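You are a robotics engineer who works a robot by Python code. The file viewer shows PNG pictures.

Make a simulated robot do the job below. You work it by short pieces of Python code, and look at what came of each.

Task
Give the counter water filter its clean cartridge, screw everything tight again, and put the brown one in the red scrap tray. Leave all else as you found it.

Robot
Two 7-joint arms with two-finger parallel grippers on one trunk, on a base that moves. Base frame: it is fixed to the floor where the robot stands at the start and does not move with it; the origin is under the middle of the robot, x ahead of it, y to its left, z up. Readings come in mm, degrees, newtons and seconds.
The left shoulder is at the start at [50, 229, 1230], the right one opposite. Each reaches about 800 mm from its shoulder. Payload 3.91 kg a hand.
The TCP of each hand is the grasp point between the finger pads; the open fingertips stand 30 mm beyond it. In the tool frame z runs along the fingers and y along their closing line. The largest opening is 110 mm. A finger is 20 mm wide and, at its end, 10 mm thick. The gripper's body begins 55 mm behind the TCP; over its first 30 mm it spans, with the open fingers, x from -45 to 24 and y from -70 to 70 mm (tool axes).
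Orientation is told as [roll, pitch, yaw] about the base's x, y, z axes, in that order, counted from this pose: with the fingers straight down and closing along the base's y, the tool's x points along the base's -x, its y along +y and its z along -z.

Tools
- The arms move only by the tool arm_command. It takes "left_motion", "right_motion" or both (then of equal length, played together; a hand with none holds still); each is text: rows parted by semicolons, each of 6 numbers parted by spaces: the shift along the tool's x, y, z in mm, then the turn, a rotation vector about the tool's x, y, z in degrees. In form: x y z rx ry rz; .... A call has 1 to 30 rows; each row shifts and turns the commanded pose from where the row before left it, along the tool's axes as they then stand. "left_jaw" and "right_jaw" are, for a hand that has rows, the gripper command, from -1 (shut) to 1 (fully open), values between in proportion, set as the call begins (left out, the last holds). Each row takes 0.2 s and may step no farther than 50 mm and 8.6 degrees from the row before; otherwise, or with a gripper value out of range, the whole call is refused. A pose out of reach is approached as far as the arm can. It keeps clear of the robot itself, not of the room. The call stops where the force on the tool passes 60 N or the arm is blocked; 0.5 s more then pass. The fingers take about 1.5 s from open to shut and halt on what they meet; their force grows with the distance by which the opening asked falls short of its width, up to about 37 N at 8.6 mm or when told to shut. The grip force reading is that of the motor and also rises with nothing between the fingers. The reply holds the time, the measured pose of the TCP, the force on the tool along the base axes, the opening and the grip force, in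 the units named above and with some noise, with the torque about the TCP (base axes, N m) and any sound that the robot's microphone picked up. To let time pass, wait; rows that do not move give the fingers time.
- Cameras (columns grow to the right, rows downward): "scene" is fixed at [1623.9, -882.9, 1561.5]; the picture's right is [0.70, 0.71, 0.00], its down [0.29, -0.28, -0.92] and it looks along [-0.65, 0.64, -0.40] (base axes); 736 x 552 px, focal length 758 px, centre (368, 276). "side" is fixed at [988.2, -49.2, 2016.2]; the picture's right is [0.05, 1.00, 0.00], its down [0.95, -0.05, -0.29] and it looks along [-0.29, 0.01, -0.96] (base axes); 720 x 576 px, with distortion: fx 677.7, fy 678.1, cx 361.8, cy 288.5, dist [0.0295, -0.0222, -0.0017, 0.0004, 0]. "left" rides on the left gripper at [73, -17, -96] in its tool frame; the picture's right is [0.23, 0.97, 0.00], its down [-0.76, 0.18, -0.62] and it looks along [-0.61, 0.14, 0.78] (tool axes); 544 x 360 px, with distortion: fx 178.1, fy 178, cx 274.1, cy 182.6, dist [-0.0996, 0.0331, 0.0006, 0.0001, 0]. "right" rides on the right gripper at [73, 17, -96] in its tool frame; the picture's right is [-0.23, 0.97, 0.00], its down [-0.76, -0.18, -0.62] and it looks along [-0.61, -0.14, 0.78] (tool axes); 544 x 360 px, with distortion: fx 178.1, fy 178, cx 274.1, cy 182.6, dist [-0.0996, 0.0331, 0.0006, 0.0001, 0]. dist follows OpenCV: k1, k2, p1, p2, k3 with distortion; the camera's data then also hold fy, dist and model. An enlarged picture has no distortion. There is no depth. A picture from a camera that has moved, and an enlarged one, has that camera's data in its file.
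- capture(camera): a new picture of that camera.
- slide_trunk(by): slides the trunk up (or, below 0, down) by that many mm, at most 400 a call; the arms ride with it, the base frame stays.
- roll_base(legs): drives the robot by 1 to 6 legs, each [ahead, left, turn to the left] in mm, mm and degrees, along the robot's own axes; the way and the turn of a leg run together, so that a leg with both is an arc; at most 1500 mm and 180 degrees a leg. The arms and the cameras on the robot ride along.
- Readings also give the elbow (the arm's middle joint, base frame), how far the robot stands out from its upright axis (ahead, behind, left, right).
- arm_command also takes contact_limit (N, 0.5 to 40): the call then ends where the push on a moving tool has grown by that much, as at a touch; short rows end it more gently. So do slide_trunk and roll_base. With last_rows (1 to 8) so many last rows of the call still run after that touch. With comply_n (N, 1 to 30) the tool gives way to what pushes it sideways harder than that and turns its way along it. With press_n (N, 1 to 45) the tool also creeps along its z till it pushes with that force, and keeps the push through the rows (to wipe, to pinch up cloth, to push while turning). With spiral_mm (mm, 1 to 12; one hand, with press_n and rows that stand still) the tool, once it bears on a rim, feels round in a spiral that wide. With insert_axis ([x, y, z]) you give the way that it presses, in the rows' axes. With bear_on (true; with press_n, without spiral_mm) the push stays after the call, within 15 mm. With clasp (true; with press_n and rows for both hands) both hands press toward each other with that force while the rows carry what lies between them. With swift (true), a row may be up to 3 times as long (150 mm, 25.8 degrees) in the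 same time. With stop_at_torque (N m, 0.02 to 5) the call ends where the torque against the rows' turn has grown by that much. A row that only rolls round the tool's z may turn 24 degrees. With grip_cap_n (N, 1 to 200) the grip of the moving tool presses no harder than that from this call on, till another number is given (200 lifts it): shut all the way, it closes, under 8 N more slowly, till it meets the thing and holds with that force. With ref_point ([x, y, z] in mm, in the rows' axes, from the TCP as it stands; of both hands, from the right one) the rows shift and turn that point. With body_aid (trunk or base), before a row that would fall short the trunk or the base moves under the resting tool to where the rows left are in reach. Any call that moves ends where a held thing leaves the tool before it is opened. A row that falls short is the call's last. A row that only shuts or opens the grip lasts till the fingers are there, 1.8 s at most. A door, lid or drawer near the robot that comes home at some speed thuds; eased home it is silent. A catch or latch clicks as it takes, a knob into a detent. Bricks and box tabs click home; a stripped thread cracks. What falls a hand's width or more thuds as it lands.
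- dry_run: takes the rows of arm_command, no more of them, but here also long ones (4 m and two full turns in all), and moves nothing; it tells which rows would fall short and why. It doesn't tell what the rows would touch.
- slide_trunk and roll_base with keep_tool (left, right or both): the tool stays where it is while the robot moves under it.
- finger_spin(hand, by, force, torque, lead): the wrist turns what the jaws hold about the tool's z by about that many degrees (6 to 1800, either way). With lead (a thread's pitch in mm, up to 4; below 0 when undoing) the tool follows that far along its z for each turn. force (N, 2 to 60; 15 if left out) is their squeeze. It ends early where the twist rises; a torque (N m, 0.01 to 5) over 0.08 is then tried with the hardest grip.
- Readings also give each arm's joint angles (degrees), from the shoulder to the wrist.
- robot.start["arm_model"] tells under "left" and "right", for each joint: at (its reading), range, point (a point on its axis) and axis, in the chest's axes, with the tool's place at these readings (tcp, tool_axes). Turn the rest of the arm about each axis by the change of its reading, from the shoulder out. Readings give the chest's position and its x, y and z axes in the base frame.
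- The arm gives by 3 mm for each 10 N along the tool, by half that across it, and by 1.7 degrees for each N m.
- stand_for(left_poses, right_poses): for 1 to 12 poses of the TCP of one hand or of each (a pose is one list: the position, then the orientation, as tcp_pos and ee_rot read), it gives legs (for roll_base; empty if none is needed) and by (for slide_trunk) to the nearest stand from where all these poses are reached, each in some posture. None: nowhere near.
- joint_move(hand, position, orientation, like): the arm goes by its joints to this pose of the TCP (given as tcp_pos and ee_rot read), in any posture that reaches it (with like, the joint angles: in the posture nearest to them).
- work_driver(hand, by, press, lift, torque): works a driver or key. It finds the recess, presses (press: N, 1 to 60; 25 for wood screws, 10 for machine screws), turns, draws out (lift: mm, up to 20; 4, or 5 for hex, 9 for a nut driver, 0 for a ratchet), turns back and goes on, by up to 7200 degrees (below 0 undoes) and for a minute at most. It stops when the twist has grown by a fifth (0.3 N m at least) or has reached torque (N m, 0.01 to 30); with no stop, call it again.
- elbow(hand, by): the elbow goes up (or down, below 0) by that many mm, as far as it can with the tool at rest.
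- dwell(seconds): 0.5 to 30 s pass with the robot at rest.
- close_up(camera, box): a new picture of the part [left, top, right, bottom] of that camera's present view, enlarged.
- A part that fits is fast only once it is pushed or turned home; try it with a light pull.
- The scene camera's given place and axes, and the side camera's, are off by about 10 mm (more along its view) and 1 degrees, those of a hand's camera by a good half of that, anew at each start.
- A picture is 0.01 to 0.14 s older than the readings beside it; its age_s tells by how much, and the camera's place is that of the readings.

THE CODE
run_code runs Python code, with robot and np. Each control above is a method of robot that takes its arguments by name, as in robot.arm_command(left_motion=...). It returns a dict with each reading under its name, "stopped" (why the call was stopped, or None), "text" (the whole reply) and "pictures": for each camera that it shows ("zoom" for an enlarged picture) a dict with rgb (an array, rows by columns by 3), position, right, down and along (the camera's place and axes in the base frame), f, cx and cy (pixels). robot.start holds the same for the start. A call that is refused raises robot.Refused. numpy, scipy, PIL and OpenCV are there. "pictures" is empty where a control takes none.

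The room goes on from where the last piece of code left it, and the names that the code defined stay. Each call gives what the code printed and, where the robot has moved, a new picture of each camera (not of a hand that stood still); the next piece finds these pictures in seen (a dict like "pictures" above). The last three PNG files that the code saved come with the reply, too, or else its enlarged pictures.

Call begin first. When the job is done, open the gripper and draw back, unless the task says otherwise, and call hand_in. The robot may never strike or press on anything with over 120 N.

Request:
begin()

```text
The code runs in /workdir/runs/start0.
time_s: 0.0
left_tcp_pos: [435.0, 206.2, 1210.9]
left_ee_rot: [0.0, 0.1, 0.1]
left_wrist_force: [-0.2, -0.1, -0.3]
left_moment: [-0.01, 0.0, -0.01]
left_opening: 110.0
left_grip_force: 0.0
left_joint angles: [116.1, 46.0, -92.7, 100.3, -69.0, 102.3, -123.7]
left_elbow: [257.9, 438.3, 1331.2]
right_tcp_pos: [446.0, -182.4, 1279.3]
right_ee_rot: [0.2, -0.1, -0.1]
right_wrist_force: [-0.5, 0.1, -0.7]
right_moment: [0.0, -0.01, 0.0]
right_opening: 110.1
right_grip_force: 0.2
right_joint angles: [113.2, 37.2, -78.2, 88.9, -70.3, 115.2, -121.8]
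right_elbow: [285.1, -400.2, 1337.4]
trunk travel left (down, up): [-450.0, 53.0]
robot x, y, heading: [3.4, 1.4, 0.0]
stands out: [491.0, 295.0, 501.0, 469.0]
chest position: [0.5, 1.0, 1230.2]
chest axes: [[1.0, 0.0, 0.0], [0.0, 1.0, 0.0], [0.0, 0.0, 1.0]]
at 0 s; pictures: scene, right, left, side
```

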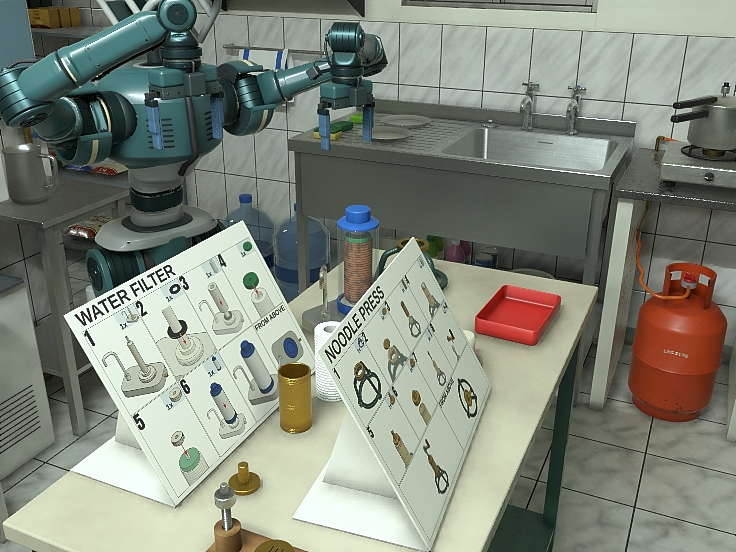

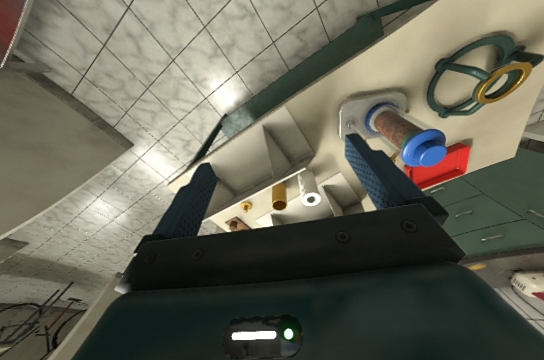

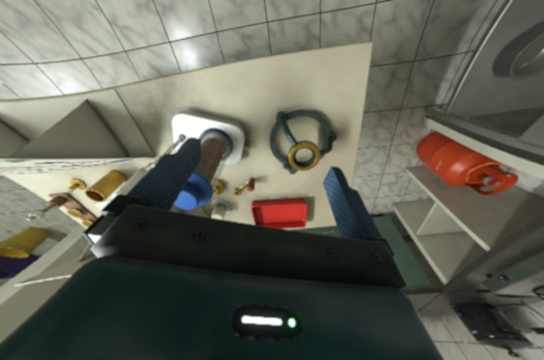

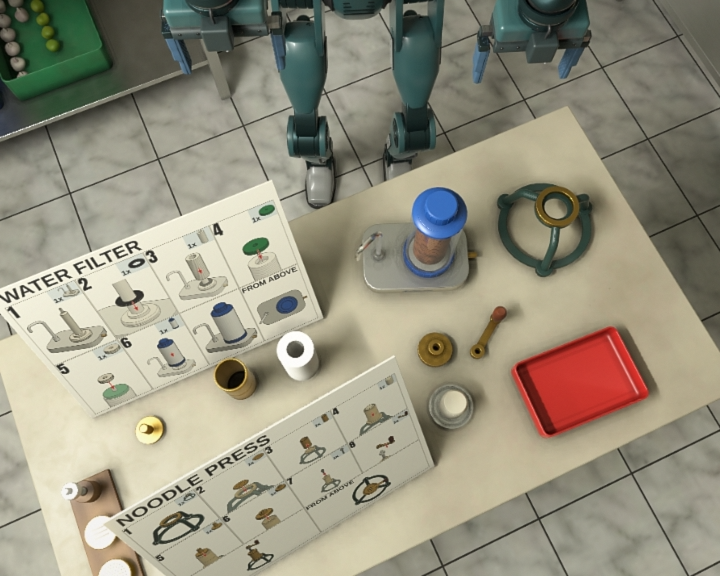

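```python
from PIL import Image
import cv2
def save(pic,name):
    Image.fromarray(pic['rgb']).save(name)
r=robot.close_up(camera='scene',box=[60,215,310,510]); save(r['pictures']['zoom'],'a.png')
r=robot.close_up(camera='side',box=[0,175,330,425]); save(r['pictures']['zoom'],'b.png')
r=robot.close_up(camera='scene',box=[280,190,440,350]); save(r['pictures']['zoom'],'c.png')
print(r['text']); print({k:v for k,v in r['pictures']['zoom'].items() if k!='rgb'}, r['pictures']['zoom']['rgb'].shape)
print(robot.start.keys())
print(robot.start['arm_model'])
```

```text
3.45 times; it has an f, cx and cy of its own
{'position': array([1623.9, -882.9, 1561.5]), 'right': array([0.701 , 0.7131, 0.    ]), 'down': array([ 0.2859, -0.2811, -0.9161]), 'along': array([-0.6533,  0.6422, -0.4009]), 'f': 2616.1, 'cx': 395.6, 'cy': 296.7, 'age_s': 0.054} (552, 736, 3)
dict_keys(['stopped', 'text', 'time_s', 'left_tcp_pos', 'left_ee_rot', 'left_wrist_force', 'left_moment', 'left_opening', 'left_grip_force', 'left_joint angles', 'left_elbow', 'right_tcp_pos', 'right_ee_rot', 'right_wrist_force', 'right_moment', 'right_opening', 'right_grip_force', 'right_joint angles', 'right_elbow', 'trunk travel left (down, up)', 'robot x, y, heading', 'stands out', 'chest position', 'chest axes', 'pictures', 'arm_model'])
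{'left': {'at': [116.12, 45.99, -92.74, 100.34, -69.01, 102.32, -123.7], 'range': [[-66.0, 170.0], [-23.0, 147.0], [-147.0, 147.0], [2.0, 144.0], [-164.0, 164.0], [-115.0, 115.0], [-172.0, 172.0]], 'point': [[50.0, 164.6, 0.0], [50.0, 229.0, 0.0], [108.0, 295.9, 28.4], [256.7, 438.1, 100.3], [323.5, 371.8, 127.8], [434.4, 206.2, 171.5], [434.4, 206.2, 116.5]], 'axis': [[0.0, -1.0, 0.0], [-0.4402, 0.0, 0.8979], [-0.6238, -0.7193, -0.3058], [0.4088, 0.0332, -0.912], [-0.5433, 0.8118, -0.214], [0.8311, 0.5562, 0.0001], [-0.0004, 0.0004, 1.0]], 'slides': [False, False, False, False, False, False, False], 'tcp': [434.4, 206.1, -18.5], 'tool_axes': [[-1.0, -0.0016, -0.0004], [-0.0016, 1.0, -0.0004], [0.0004, -0.0004, -1.0]]}, 'right': {'at': [113.17, 37.18, -78.22, 88.89, -70.31, 115.16, -121.83], 'range': [[-66.0, 170.0], [-23.0, 147.0], [-147.0, 147.0], [2.0, 144.0], [-164.0, 164.0], [-115.0, 115.0], [-172.0, 172.0]], 'point': [[50.0, -164.6, 0.0], [50.0, -229.0, 0.0], [118.1, -285.2, 29.2], [286.3, -400.7, 105.6], [346.7, -339.4, 152.6], [444.1, -182.7, 239.6], [444.2, -182.7, 184.6]], 'axis': [[0.0, -1.0, 0.0], [0.3934, 0.0, -0.9194], [0.7325, -0.6043, 0.3135], [-0.4986, -0.1626, 0.8515], [0.4777, 0.7681, 0.4264], [-0.849, 0.5284, -0.0005], [0.0011, 0.0009, -1.0]], 'slides': [False, False, False, False, False, False, False], 'tcp': [444.3, -182.5, 49.6], 'tool_axes': [[-1.0, 0.0012, -0.0011], [0.0012, 1.0, 0.0009], [0.0011, 0.0009, -1.0]]}}
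at 0 s; pictures: a.png, b.png, c.png
```

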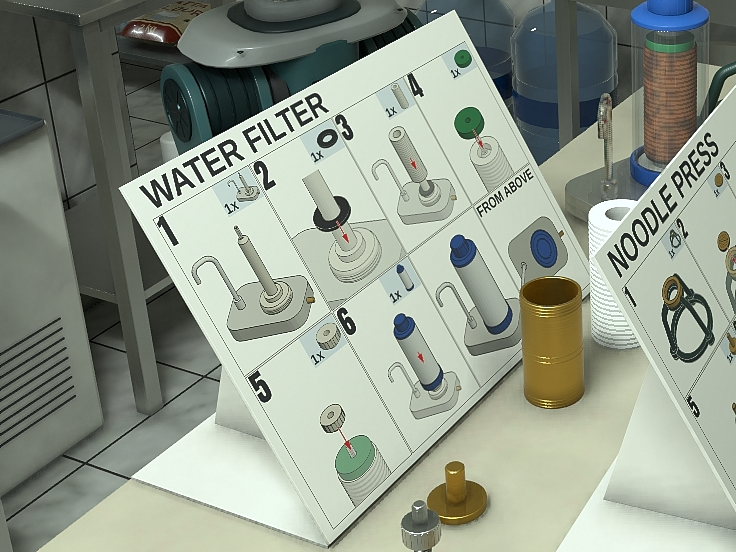

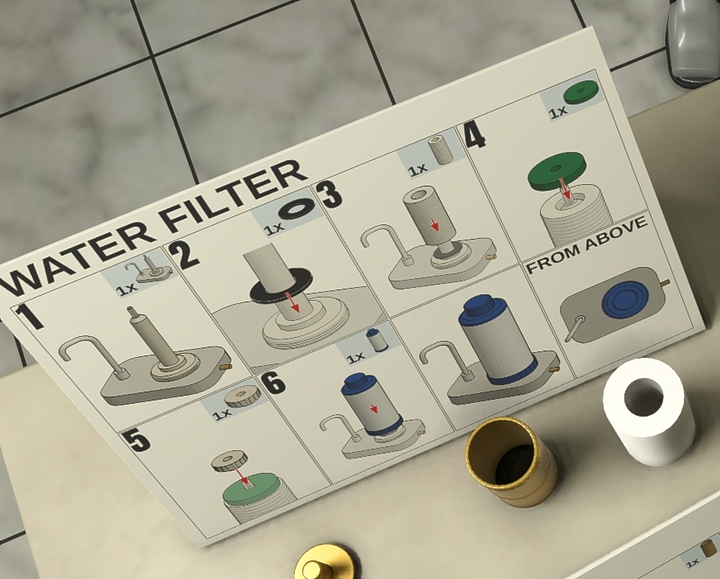

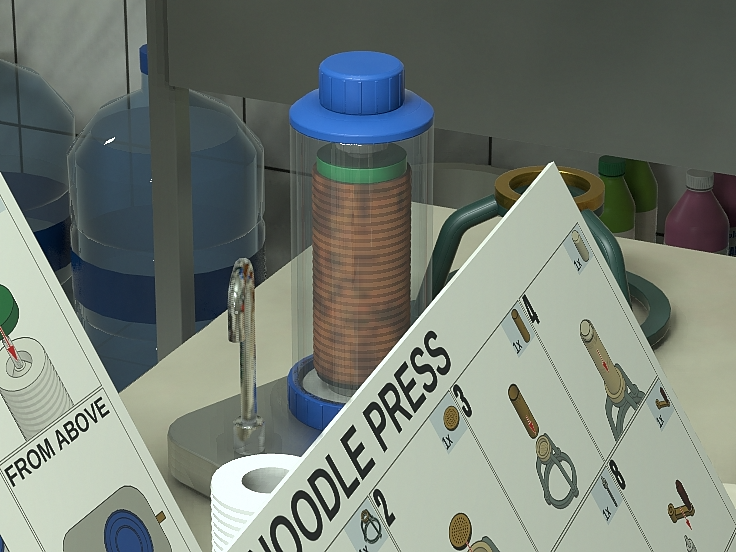

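```python
r=robot.close_up(camera='side',box=[0,240,170,380]); save(r['pictures']['zoom'],'a.png')
r=robot.close_up(camera='side',box=[150,190,320,330]); save(r['pictures']['zoom'],'b.png')
r=robot.close_up(camera='side',box=[340,170,500,300]); save(r['pictures']['zoom'],'c.png')
```

```text
at 0 s; pictures: a.png, b.png, c.png
```

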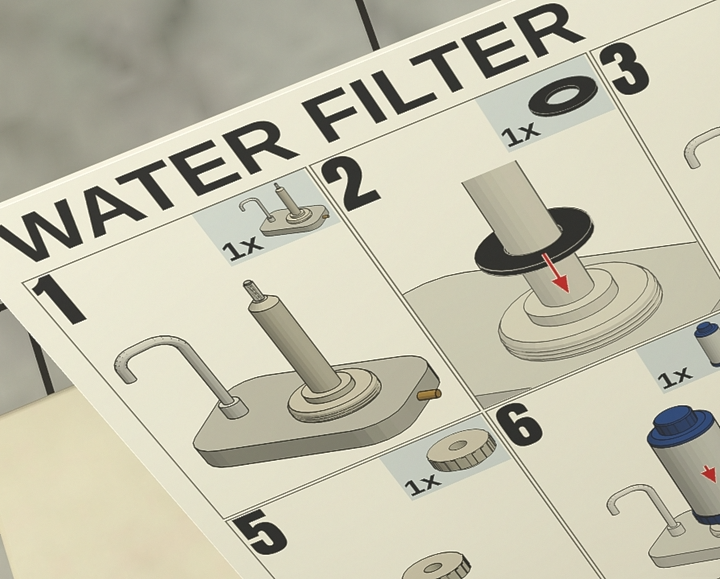

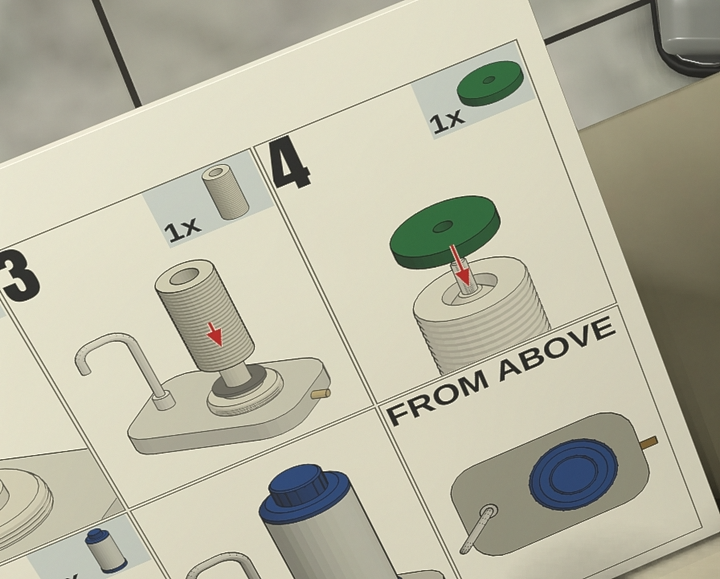

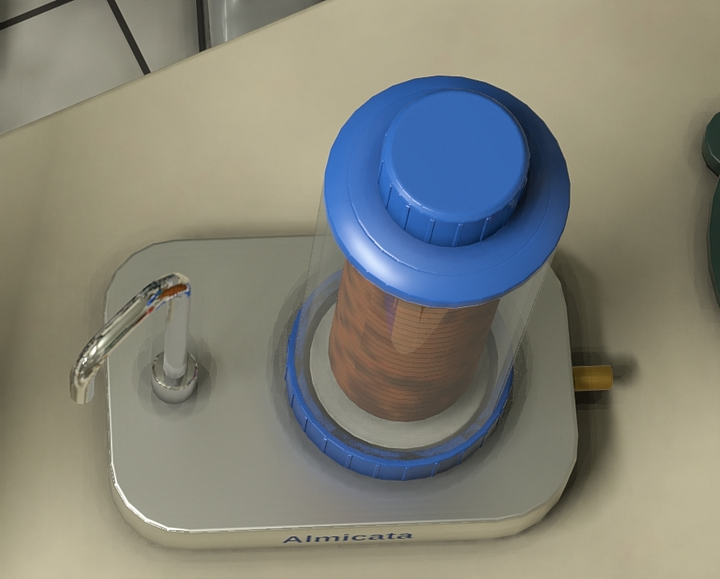

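```python
r=robot.close_up(camera='side',box=[50,300,210,425]); save(r['pictures']['zoom'],'a.png')
r=robot.close_up(camera='scene',box=[130,340,280,500]); save(r['pictures']['zoom'],'b.png')
r=robot.close_up(camera='side',box=[380,280,660,480]); save(r['pictures']['zoom'],'c.png')
```

```text
at 0 s; pictures: a.png, b.png, c.png
```

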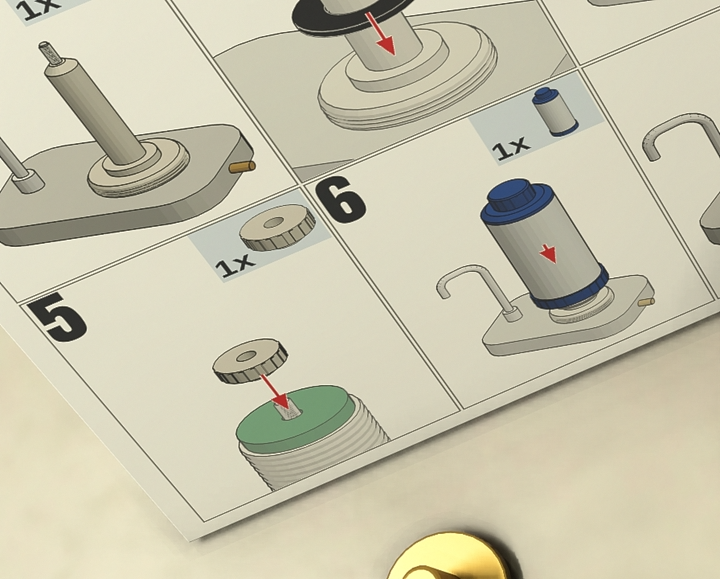

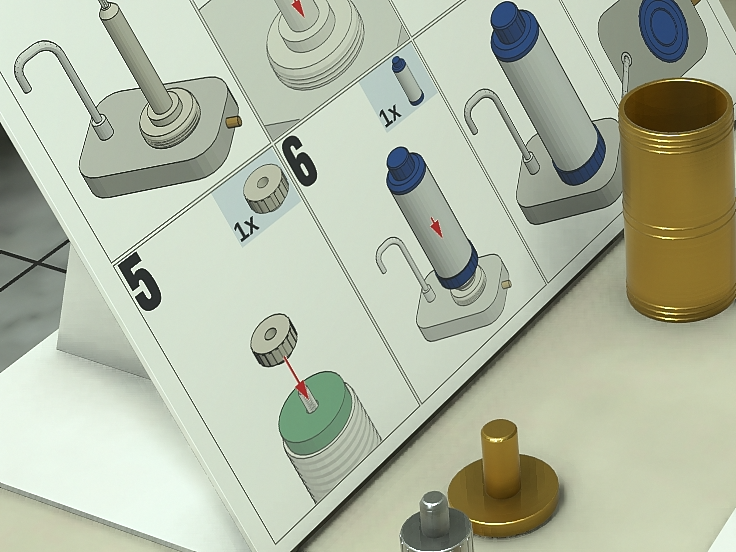

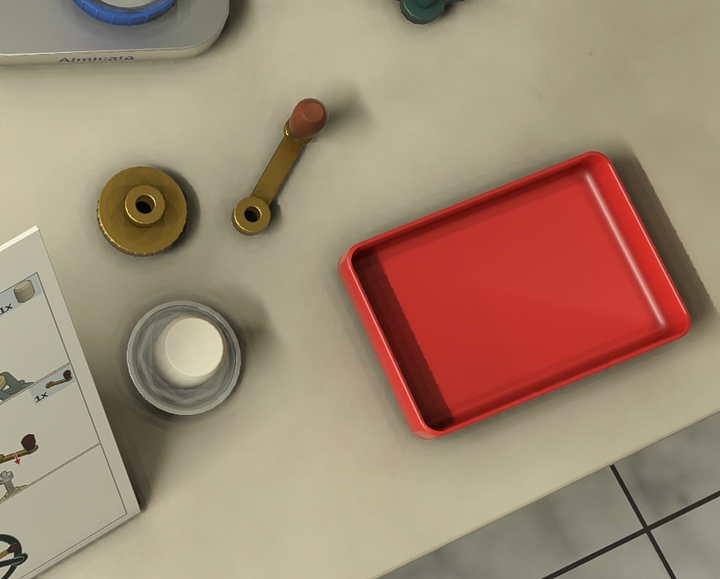

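```python
from scipy.spatial.transform import Rotation as Rot
np.set_printoptions(precision=2,suppress=True,linewidth=150)
def Kd(p):
    K=np.array([[p['f'],0,p['cx']],[0,p.get('fy',p['f']),p['cy']],[0,0,1.]])
    d=np.array(p.get('dist',[0,0,0,0,0]),float)
    return K,d
def ray(p,u,v):
    K,d=Kd(p)
    x=cv2.undistortPointsIter(np.array([[[u,v]]],float),K,d,None,None,(3,50,1e-9))[0,0]
    w=np.array(p['right'])*x[0]+np.array(p['down'])*x[1]+np.array(p['along'])
    return np.array(p['position'],float),w/np.linalg.norm(w)
def proj(p,P):
    K,d=Kd(p); P=np.atleast_2d(np.array(P,float))
    R=np.array([p['right'],p['down'],p['along']],float)
    c=(P-np.array(p['position']))@R.T
    return cv2.projectPoints(c,np.zeros(3),np.zeros(3),K,d)[0][:,0]
def tri(*obs):
    A=np.zeros((3,3));b=np.zeros(3);rs=[]
    for p,u,v in obs:
        o,w=ray(p,u,v);M=np.eye(3)-np.outer(w,w);A+=M;b+=M@o;rs.append((o,M))
    X=np.linalg.solve(A,b)
    return X,[round(float(np.linalg.norm(M@(X-o))),2) for o,M in rs]
def onz(p,u,v,z):
    o,w=ray(p,u,v);return o+w*(z-o[2])/w[2]
def zoom(cam,box,name=None):
    p=robot.close_up(camera=cam,box=box)['pictures']['zoom']
    if name: save(p,name)
    return p
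S0=robot.start['pictures']
print({k:{a:b for a,b in v.items() if a!='rgb'} for k,v in S0.items()})
zs=zoom('scene',[280,190,440,350]); zd=zoom('side',[340,170,500,300])
print('knob top',tri((zs,361,65),(zd,455,155)))
print('spout base',tri((zs,249,425),(zd,175,368)))
print('clean top',tri((zs,267,478),(S0['side'],296,349)))
print('tray corner',tri((S0['scene'],561,297),(S0['side'],648,394)))
print('tray corner',tri((S0['scene'],505,285),(S0['side'],615,327)))
print('table corner',tri((S0['scene'],3,524),(S0['side'],0,343)))
print('knob top',tri((zs,361,65),(S0['right'],431,154)))
a=zoom('scene',[270,300,390,440],'a.png'); b=zoom('side',[200,300,350,420],'b.png')
```

```text
{'scene': {'position': array([1623.9, -882.9, 1561.5]), 'right': array([0.7 , 0.71, 0.  ]), 'down': array([ 0.29, -0.28, -0.92]), 'along': array([-0.65,  0.64, -0.4 ]), 'f': 758.3, 'cx': 368.0, 'cy': 276.0, 'age_s': 0.054}, 'right': {'position': array([ 370.5, -165.7, 1375.2]), 'right': array([0.23, 0.97, 0.  ]), 'down': array([ 0.76, -0.18,  0.62]), 'along': array([ 0.61, -0.14, -0.78]), 'f': 178.1, 'cx': 274.1, 'cy': 182.6, 'fy': 178.0, 'dist': array([-0.1 ,  0.03,  0.  ,  0.  ,  0.  ]), 'model': 'radial', 'age_s': 0.027}, 'left': {'position': array([ 362.1,  188.5, 1306.9]), 'right': array([-0.23,  0.97, -0.  ]), 'down': array([0.76, 0.18, 0.62]), 'along': array([ 0.61,  0.14, -0.78]), 'f': 178.1, 'cx': 274.1, 'cy': 182.6, 'fy': 178.0, 'dist': array([-0.1 ,  0.03,  0.  ,  0.  ,  0.  ]), 'model': 'radial', 'age_s': 0.05}, 'side': {'position': array([ 988.2,  -49.2, 2016.2]), 'right': array([0.05, 1.  , 0.  ]), 'down': array([ 0.95, -0.05, -0.29]), 'along': array([-0.29,  0.01, -0.96]), 'f': 677.7, 'cx': 361.8, 'cy': 288.5, 'fy': 678.1, 'dist': array([ 0.03, -0.02, -0.  ,  0.  ,  0.  ]), 'model': 'radial',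 'age_s': 0.044}}
knob top (array([ 585.06,   96.08, 1084.53]), [10.57, 10.57])
spout base (array([582.88,   6.87, 884.74]), [10.19, 10.19])
clean top (array([ 765.64, -136.99,  969.93]), [7.12, 7.12])
tray corner (array([850.68, 448.63, 861.85]), [9.77, 9.77])
tray corner (array([732.01, 409.9 , 864.96]), [8.87, 8.87])
table corner (array([ 697.58, -671.03,  840.4 ]), [2.32, 2.32])
knob top (array([ 597.21,   98.66, 1084.23]), [0.03, 0.03])
at 0 s; pictures: a.png, b.png
```

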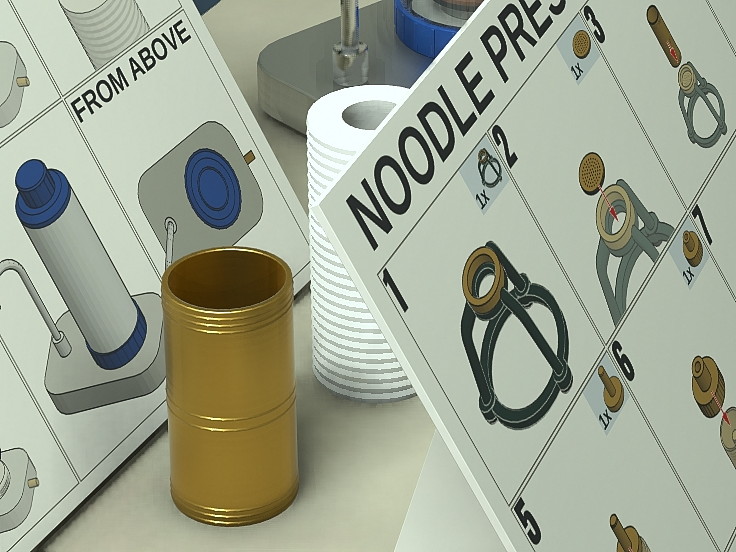

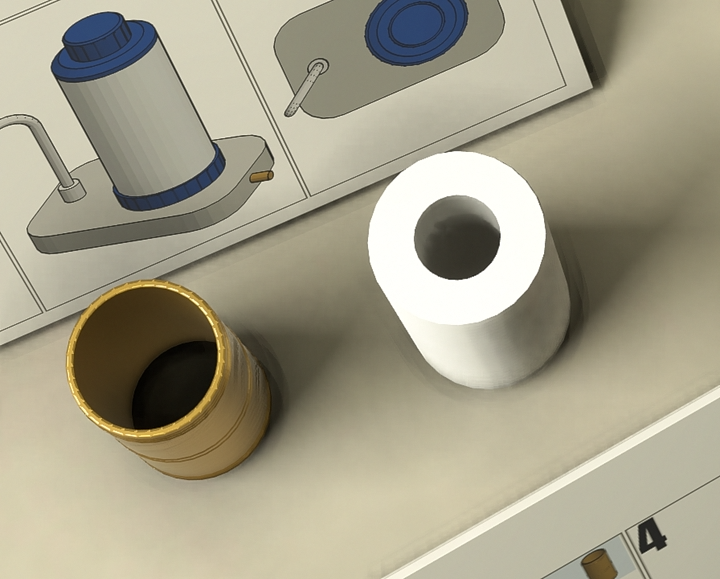

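```python
R0=np.diag([-1.,1,-1])
def RM(rpy): return Rot.from_euler('xyz',rpy,degrees=True).as_matrix()@R0
def RPY(R): return Rot.from_matrix(R@R0).as_euler('xyz',degrees=True)
last=dict(robot.start)
def upd(r):
    for k,v in r.items():
        if k not in('pictures',): last[k]=v
    return r
def pose(h): return np.array(last[h+'_tcp_pos'],float),RM(last[h+'_ee_rot'])
def rows_to(p0,Ra,p1,Rb,step=25,astep=6,n=None):
    rv=Rot.from_matrix(Ra.T@Rb).as_rotvec(degrees=True)
    d=np.array(p1,float)-p0
    if n is None: n=max(1,int(np.ceil(np.linalg.norm(d)/step)),int(np.ceil(np.linalg.norm(rv)/astep)))
    rows=[];R=Ra.copy();dR=Rot.from_rotvec(rv/n,degrees=True).as_matrix()
    for i in range(n):
        rows.append(list(R.T@d/n)+list(rv/n));R=R@dR
    return rows
def fmt(rows): return '; '.join(' '.join('%.3f'%x for x in r) for r in rows)
def st(h,r=None):
    print(h,'pos',last[h+'_tcp_pos'],'rot',last[h+'_ee_rot'],'F',last[h+'_wrist_force'],'M',last[h+'_moment'],'open',last[h+'_opening'],'grip',last[h+'_grip_force'],'J',last[h+'_joint angles'],'stop',last.get('stopped'))
def extra(r):
    ks=('time_s','left_','right_','trunk travel','robot x','stands out','chest')
    t=[l for l in r['text'].split('\n') if not l.startswith(ks)]
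    if t: print('  >>',' | '.join(t))
def cmd(h,rows,jaw=None,quiet=False,**kw):
    a={h+'_motion':fmt(rows)}
    if jaw is not None: a[h+'_jaw']=jaw
    r=upd(robot.arm_command(**a,**kw))
    if not quiet: st(h);extra(r)
    return r
def goto(h,p=None,rpy=None,jaw=None,step=25,astep=6,R=None,quiet=False,**kw):
    p0,Ra=pose(h)
    p1=p0 if p is None else np.array(p,float)
    Rb=R if R is not None else (Ra if rpy is None else RM(rpy))
    rows=rows_to(p0,Ra,p1,Rb,step,astep)
    while rows:
        r=cmd(h,rows[:30],jaw,quiet=quiet or len(rows)>30,**kw);rows=rows[30:]
        if r['stopped']:
            if rows or quiet: st(h);extra(r)
            break
    return r
def dry(h,*poses):
    p0,Ra=pose(h);rows=[]
    for p,rpy in poses:
        Rb=RM(rpy);rows+=rows_to(p0,Ra,p,Rb,n=2);p0=np.array(p,float);Ra=Rb
    r=robot.dry_run(**{h+'_motion':fmt(rows)});print(r['text']);return r
def jw(mm): return float(np.clip(mm/55-1,-1,1))
a=zoom('left',[140,90,290,240],'a.png'); b=zoom('right',[325,70,475,190],'b.png')
dry('left',([520,150,1250],[0,0,0]),([590,95,1200],[0,0,0]),([590,95,1075],[0,0,0]),([590,95,1300],[0,0,0]))
print(robot.stand_for(left_poses=[[590,95,1075,0,0,0],[590,95,1300,0,0,0],[790,390,950,0,0,0],[765,-137,950,0,0,0]])['text'])
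```

```text
left hand would fall short: row 8 (row 8: joint 6 at its end (1 is at the shoulder); short by 5.0 mm and 0.0 degrees; the last pose is in reach with the trunk moved by 50.0 mm; with body_aid the robot looks for a place from which the rows are in reach)
legs: [[150.0, -75.0, 0.0], [0.0, 0.0, -30.0]]
by: -100.0
at 0 s; pictures: scene, side, a.png, b.png
```

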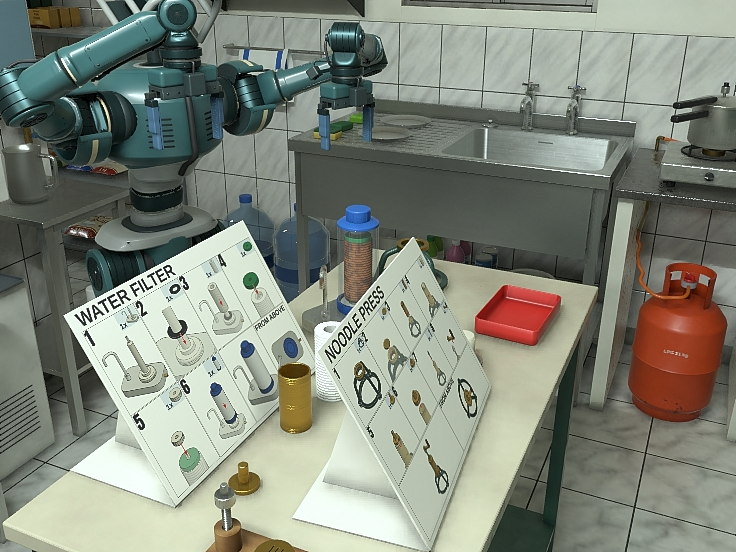

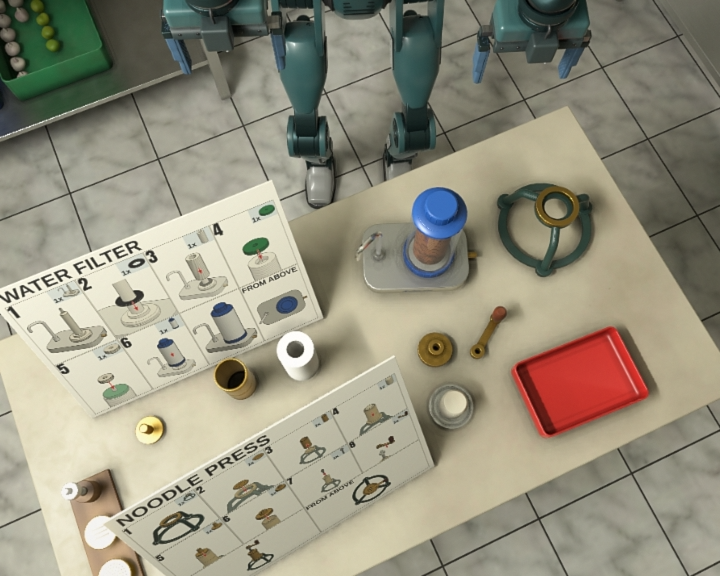

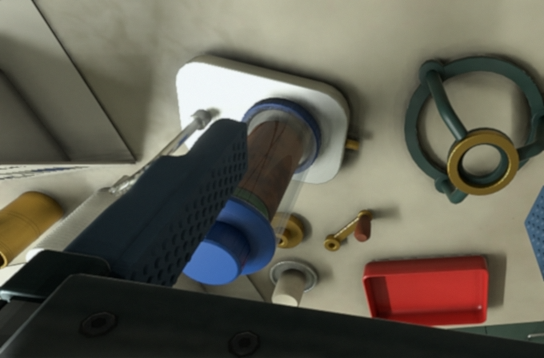

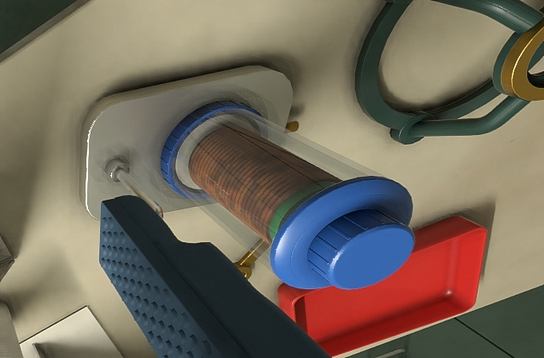

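```python
sd=S0['side'];sc=S0['scene']
for n,uv,z in [('tab NL',(568,107),840),('tab N mid',(300,215),840),('tab N R',(0,345),840),('tab far',(720,398),840),('tab far',(350,573),840),
 ('base c1',(363,226),860),('base c2',(366,290),860),('base c3',(469,286),860),('press ctr',(545,228),845),('press ring',(557,206),960),('brass cap',(436,349),860),('crank',(479,351),850),('crank',(500,313),880),('dish',(451,405),850),
 ('tray',(513,368),862),('tray',(615,327),862),('tray',(648,394),862),('tray',(543,437),862),('brass cyl',(233,375),940),('WF bot',(324,318),840),('WF bot',(96,417),840),('NP bot',(436,465),840)]:
    print(n,onz(sd,*uv,z))
print('WF top L',tri((sd,272,181),(sc,242,220)))
print('WF top R',tri((sd,0,290),(sc,64,316)))
print('NP top L',tri((sd,394,357),(sc,414,237)))
print('NP top R',tri((sd,104,520),(sc,320,352)))
print('foot',onz(sd,320,207,20),onz(sd,400,180,20))
zoom('scene',[40,130,300,330],'a.png');zoom('side',[230,0,490,210],'b.png');zoom('right',[130,40,400,220],'c.png')
```

```text
tab NL [272.39 391.53 840.  ]
tab N mid [ 475.98 -140.68  840.  ]
tab N R [ 699.55 -673.04  840.  ]
tab far [852.53 573.6  840.  ]
tab far [1101.74  -73.69  840.  ]
base c1 [512.05 -24.04 860.  ]
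base c2 [635.   -24.67 860.  ]
base c3 [636.44 159.42 860.  ]
press ctr [526.53 313.15 845.  ]
press ring [533.17 302.72 960.  ]
brass cap [747.87  91.41 860.  ]
crank [752.93 167.41 850.  ]
crank [693.97 204.75 880.  ]
dish [844.16 110.33 850.  ]
tray [787.72 220.43 862.  ]
tray [724.19 405.8  862.  ]
tray [842.73 442.75 862.  ]
tray [905.56 256.84 862.  ]
brass cyl [ 791.06 -245.72  940.  ]
WF bot [ 677.67 -102.06  840.  ]
WF bot [ 833.71 -496.79  840.  ]
NP bot [941.43  77.76 840.  ]
WF top L (array([ 547.5 , -152.27, 1114.15]), [9.42, 9.42])
WF top R (array([ 687.99, -537.58, 1106.27]), [2.73, 2.73])
NP top L (array([ 815.03,    8.87, 1108.93]), [8.98, 8.98])
NP top R (array([1004.87, -367.76, 1112.33]), [8.87, 8.87])
foot [  94.27 -139.96   20.  ] [ 12.   121.67  20.  ]
at 0 s; pictures: a.png, b.png, c.png
```

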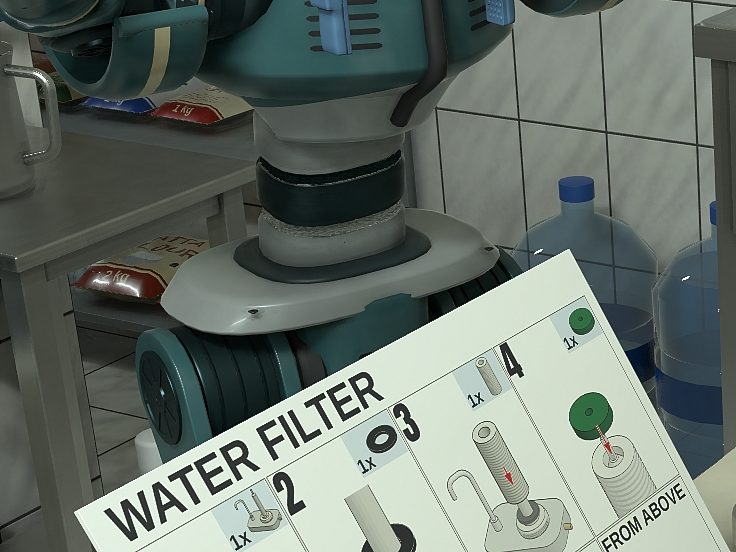

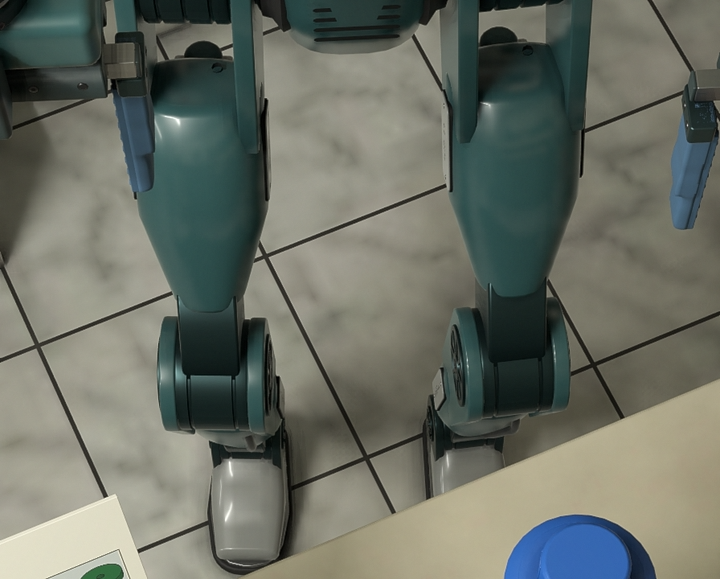

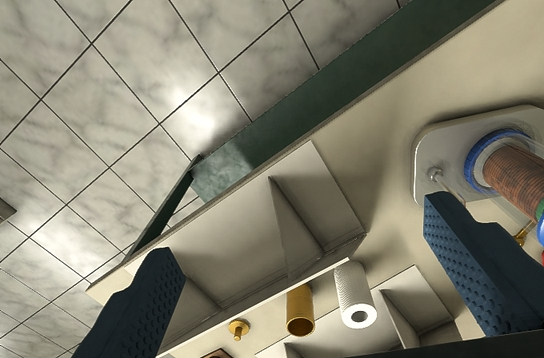

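```python
r=upd(robot.roll_base(legs=[[150,20,0],[0,0,8]]));print(r['text'])
```

```text
time_s: 5.9
left_tcp_pos: [566.9, 223.2, 1211.8]
left_ee_rot: [0.0, 0.1, 0.1]
left_wrist_force: [0.5, -0.1, -0.7]
left_moment: [-0.02, -0.01, 0.01]
left_opening: 110.0
left_grip_force: 0.1
left_joint angles: [116.1, 46.0, -92.7, 100.3, -69.0, 102.3, -123.7]
left_elbow: [390.3, 457.6, 1332.0]
right_tcp_pos: [576.9, -164.0, 1280.4]
right_ee_rot: [0.2, -0.1, -0.1]
right_wrist_force: [0.3, 0.3, 0.7]
right_moment: [0.02, -0.01, -0.04]
right_opening: 110.1
right_grip_force: 0.0
right_joint angles: [113.2, 37.2, -78.2, 88.9, -70.3, 115.2, -121.8]
right_elbow: [419.5, -381.8, 1335.2]
trunk travel left (down, up): [-450.0, 53.0]
robot x, y, heading: [133.0, 20.0, 0.1]
stands out: [491.0, 295.0, 501.0, 469.0]
chest position: [132.2, 18.0, 1230.4]
chest axes: [[1.0, 0.0, 0.0], [0.0, 1.0, 0.0], [0.0, 0.0, 1.0]]
stops so far: 1
stopped in leg 1: the robot was blocked (the scanner: something stands in the base's way); the commanded pose is now the measured one
at 6 s; pictures: scene, right, left, side
```

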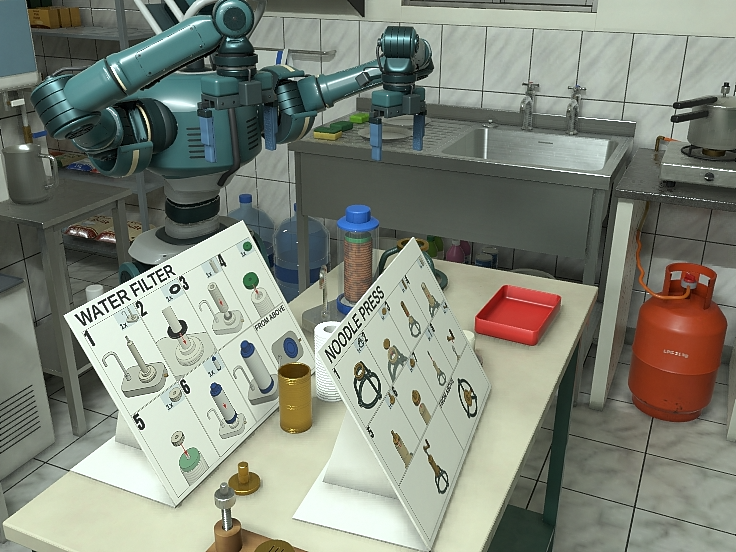

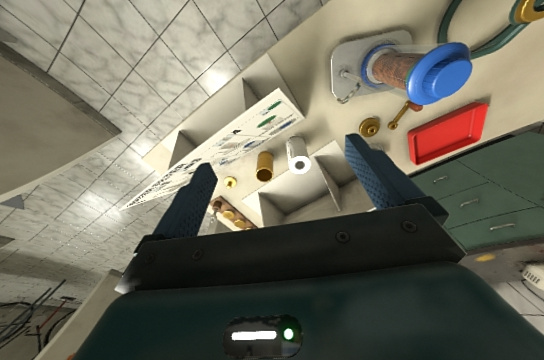

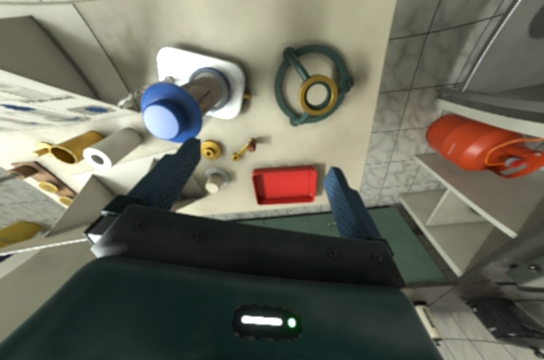

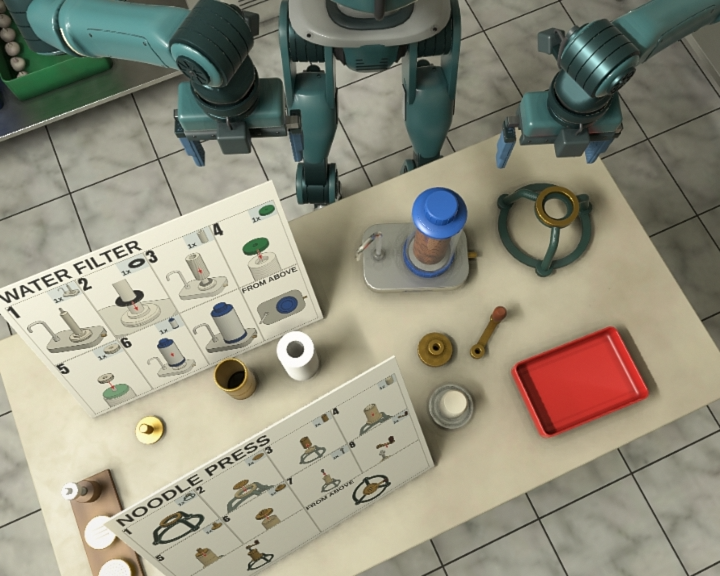

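```python
V=[]  # views: (hand, pic, tcp, R)
def look(h,P,half=60,name=None):
    full=robot.capture(camera=h); upd(full); fp=full['pictures'][h]
    u,v=proj(fp,P)[0]
    w=half*544/360
    l=int(np.clip(u-w,0,544-2*w));t=int(np.clip(v-half,0,360-2*half))
    z=zoom(h,[l,t,int(l+2*w),int(t+2*half)],name)
    p,R=pose(h)
    V.append(dict(h=h,full=fp,z=z,p=p,R=R))
    return z
def montage(ims,name,cols=2):
    ims=[i['rgb'] if isinstance(i,dict) else i for i in ims]
    H=max(i.shape[0] for i in ims);W=max(i.shape[1] for i in ims)
    rws=(len(ims)+cols-1)//cols
    M=np.zeros((rws*H,cols*W,3),np.uint8)
    for k,i in enumerate(ims): M[(k//cols)*H:(k//cols)*H+i.shape[0],(k%cols)*W:(k%cols)*W+i.shape[1]]=i
    Image.fromarray(M).save(name)
goto('right',[560,-240,1260],[0,0,0])
zs_=[]
for yaw in (0,90,180,270):
    goto('left',[590,95,1160],[0,0,yaw],astep=8)
    robot.dwell(seconds=0.5)
    zs_.append(look('left',[590,95,1050],50))
montage(zs_,'a.png')
print(robot.capture(camera='left').keys())
```

```text
right pos [560.7, -241.9, 1259.4] rot [0.2, -0.1, 0.0] F [1.1, -0.6, -0.9] M [-0.01, 0.02, -0.03] open 110.1 grip 0.1 J [123.5, 51.1, -94.6, 96.2, -66.1, 108.6, -131.7] stop None
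  >> right joints allow a turn about the tool's z of: [320.0, -40.0] | stops so far: 1
left pos [589.1, 95.3, 1159.3] rot [0.1, 0.1, 0.2] F [0.1, 0.1, 0.0] M [0.02, 0.01, 0.01] open 110.0 grip 0.1 J [109.8, 25.5, -94.4, 92.5, -72.0, 93.5, -112.9] stop None
  >> left joints allow a turn about the tool's z of: [60.0, -310.0] | stops so far: 1
left pos [591.4, 96.6, 1161.4] rot [-0.3, 0.0, 89.8] F [0.3, -0.2, -0.6] M [0.01, 0.01, 0.0] open 110.0 grip 0.0 J [116.2, 24.6, -103.0, 92.2, -66.6, 87.7, -25.6] stop None
  >> left joints allow a turn about the tool's z of: [150.0, -220.0] | stops so far: 1
left pos [590.0, 93.0, 1159.7] rot [0.1, -0.1, -179.6] F [-1.0, 0.5, 0.8] M [-0.01, -0.02, 0.0] open 110.0 grip 0.0 J [125.2, 21.5, -115.3, 92.3, -57.3, 79.6, 60.7] stop None
  >> left joints allow a turn about the tool's z of: [240.0, -130.0] | stops so far: 1
left pos [589.8, 96.3, 1160.7] rot [0.2, -0.2, -90.4] F [0.1, 0.3, 0.4] M [-0.01, 0.06, -0.03] open 110.0 grip 0.1 J [135.5, 15.7, -129.9, 92.6, -44.6, 70.4, 142.3] stop None
  >> left joints allow a turn about the tool's z of: [330.0, -40.0] | stops so far: 1
dict_keys(['stopped', 'text', 'taken', 'pictures'])
at 19 s; pictures: scene, right, left, side, a.png
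```

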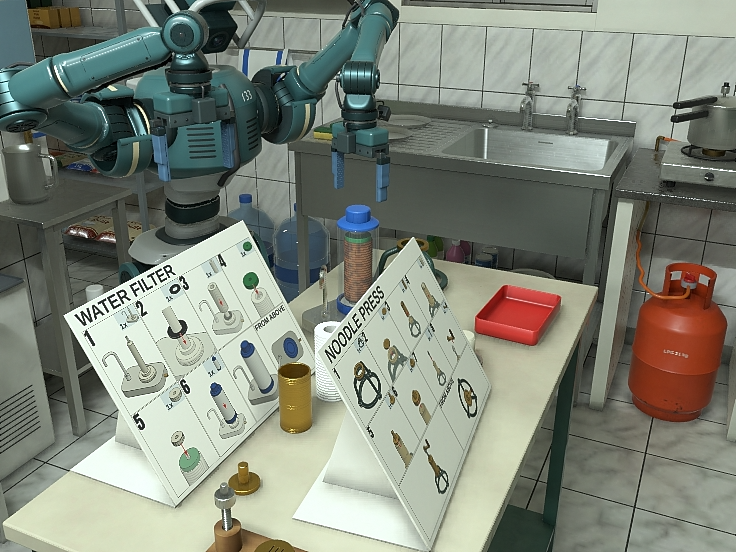

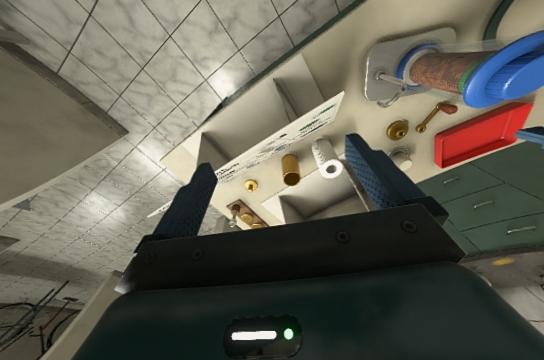

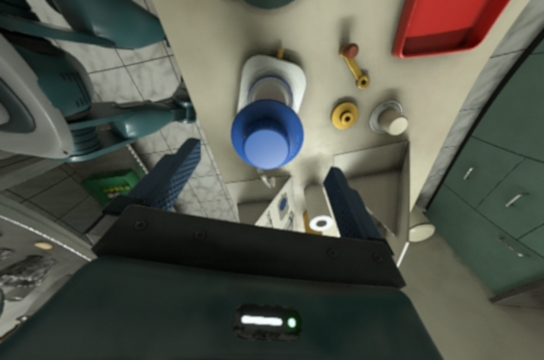

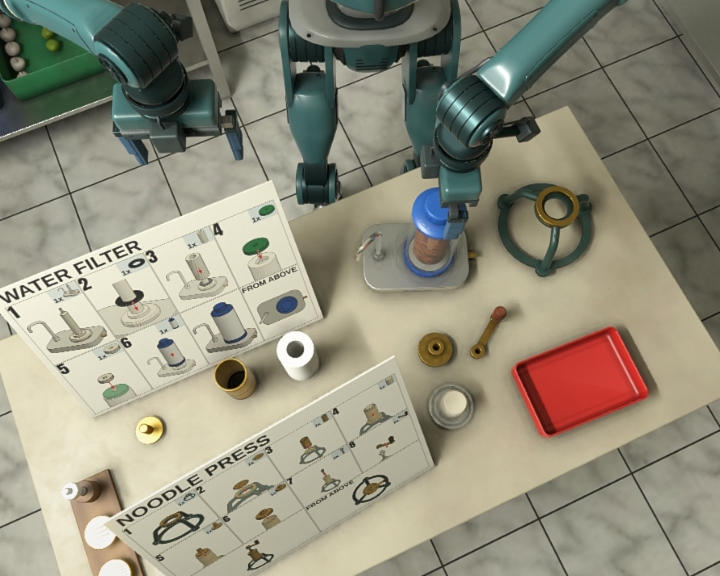

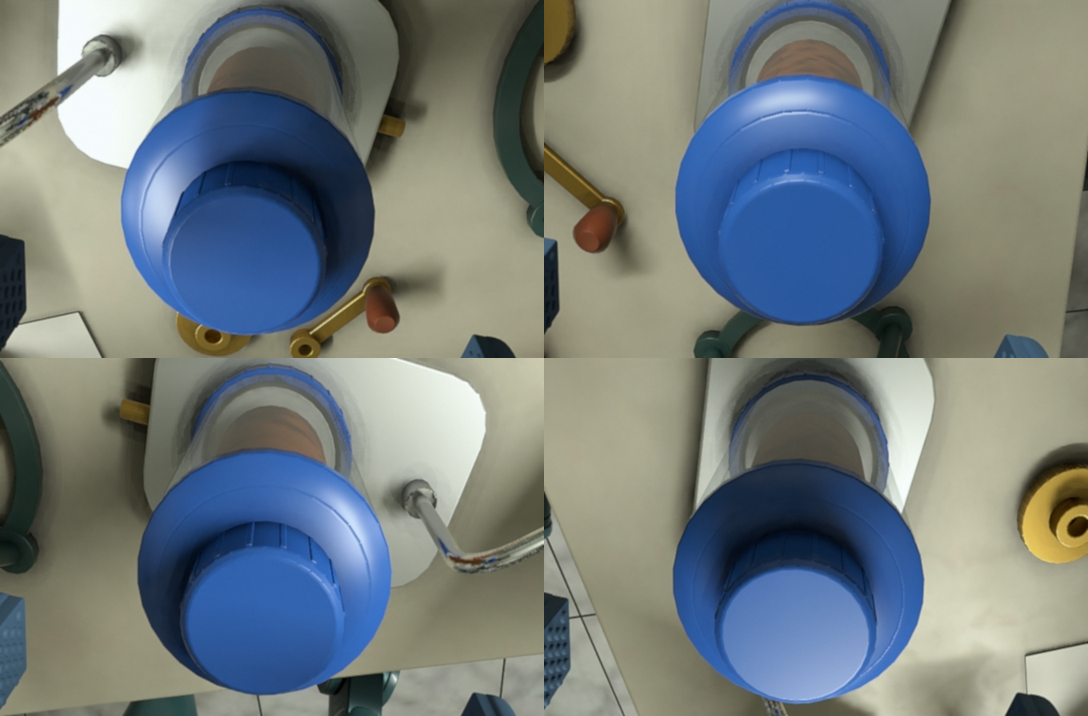

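```python
obs=[(V[0]['z'],245,262),(V[1]['z'],257,250),(V[2]['z'],262,262),(V[3]['z'],251,275)]
print(tri(*obs))
for o in obs: print(onz(*o,1085))
for v in V: 
    print(v['p'],RPY(v['R']),v['full']['position'], v['R'].T@(v['full']['position']-v['p']), v['z']['position'])
ps=[]
for i in range(6):
    r=upd(robot.dwell(seconds=0.5));ps.append(list(r['left_tcp_pos'])+list(r['left_ee_rot'])+list(r['left_wrist_force']));
print(np.array(ps))
for i in range(3): print(robot.capture(camera='left')['pictures']['left']['position'])
print(repr(V[0]['z']['right']),V[0]['z']['f'],V[0]['z']['cx'],V[0]['z']['cy'],V[0]['z']['rgb'].shape)
montage([cv2.resize(v['full']['rgb'],None,fx=1.5,fy=1.5,interpolation=cv2.INTER_CUBIC) for v in V],'a.png')
```

```text
(array([ 589.97,   92.63, 1106.4 ]), [5.0, 5.8, 6.05, 5.96])
[ 601.38   88.85 1085.  ]
[ 593.97  102.89 1085.  ]
[ 578.73   96.77 1085.  ]
[ 585.7    79.71 1085.  ]
[ 589.1   95.3 1159.3] [0.1 0.1 0.2] [ 516.7   79.6 1255.1] [ 72.62 -15.28 -95.7 ] [ 516.7   79.6 1255.1]
[ 591.4   96.6 1161.4] [-0.3  0.  89.8] [ 608.5   22.5 1257.1] [ 74.04 -17.86 -95.61] [ 608.5   22.5 1257.1]
[ 590.    93.  1159.7] [   0.1   -0.1 -179.6] [ 663.1  111.7 1255.6] [ 73.06 -18.02 -96.06] [ 663.1  111.7 1255.6]
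[ 589.8   96.3 1160.7] [  0.2  -0.2 -90.4] [ 574.   169.4 1255.6] [ 72.66 -15.98 -95.21] [ 574.   169.4 1255.6]
[[ 589.8   96.6 1160.4    0.1   -0.2  -90.6   -0.5    0.5   -0.1]
 [ 589.8   96.6 1160.4    0.2   -0.2  -90.6   -0.5    0.    -0.1]
 [ 589.8   96.6 1160.4    0.2   -0.2  -90.6   -0.4    0.1    0.6]
 [ 589.8   96.6 1160.4    0.2   -0.2  -90.6    0.4   -0.1    0.4]
 [ 589.8   96.6 1160.4    0.2   -0.2  -90.6   -0.5    0.5    0.1]
 [ 589.8   96.6 1160.4    0.2   -0.2  -90.6   -1.2   -0.5   -0.4]]
[ 574.   169.5 1255.6]
[ 574.   169.5 1255.6]
[ 574.   169.5 1255.6]
array([-0.23,  0.97, -0.  ]) 602.6 277.9 390.9 (358, 544, 3)
at 22 s; pictures: scene, side, a.png
```

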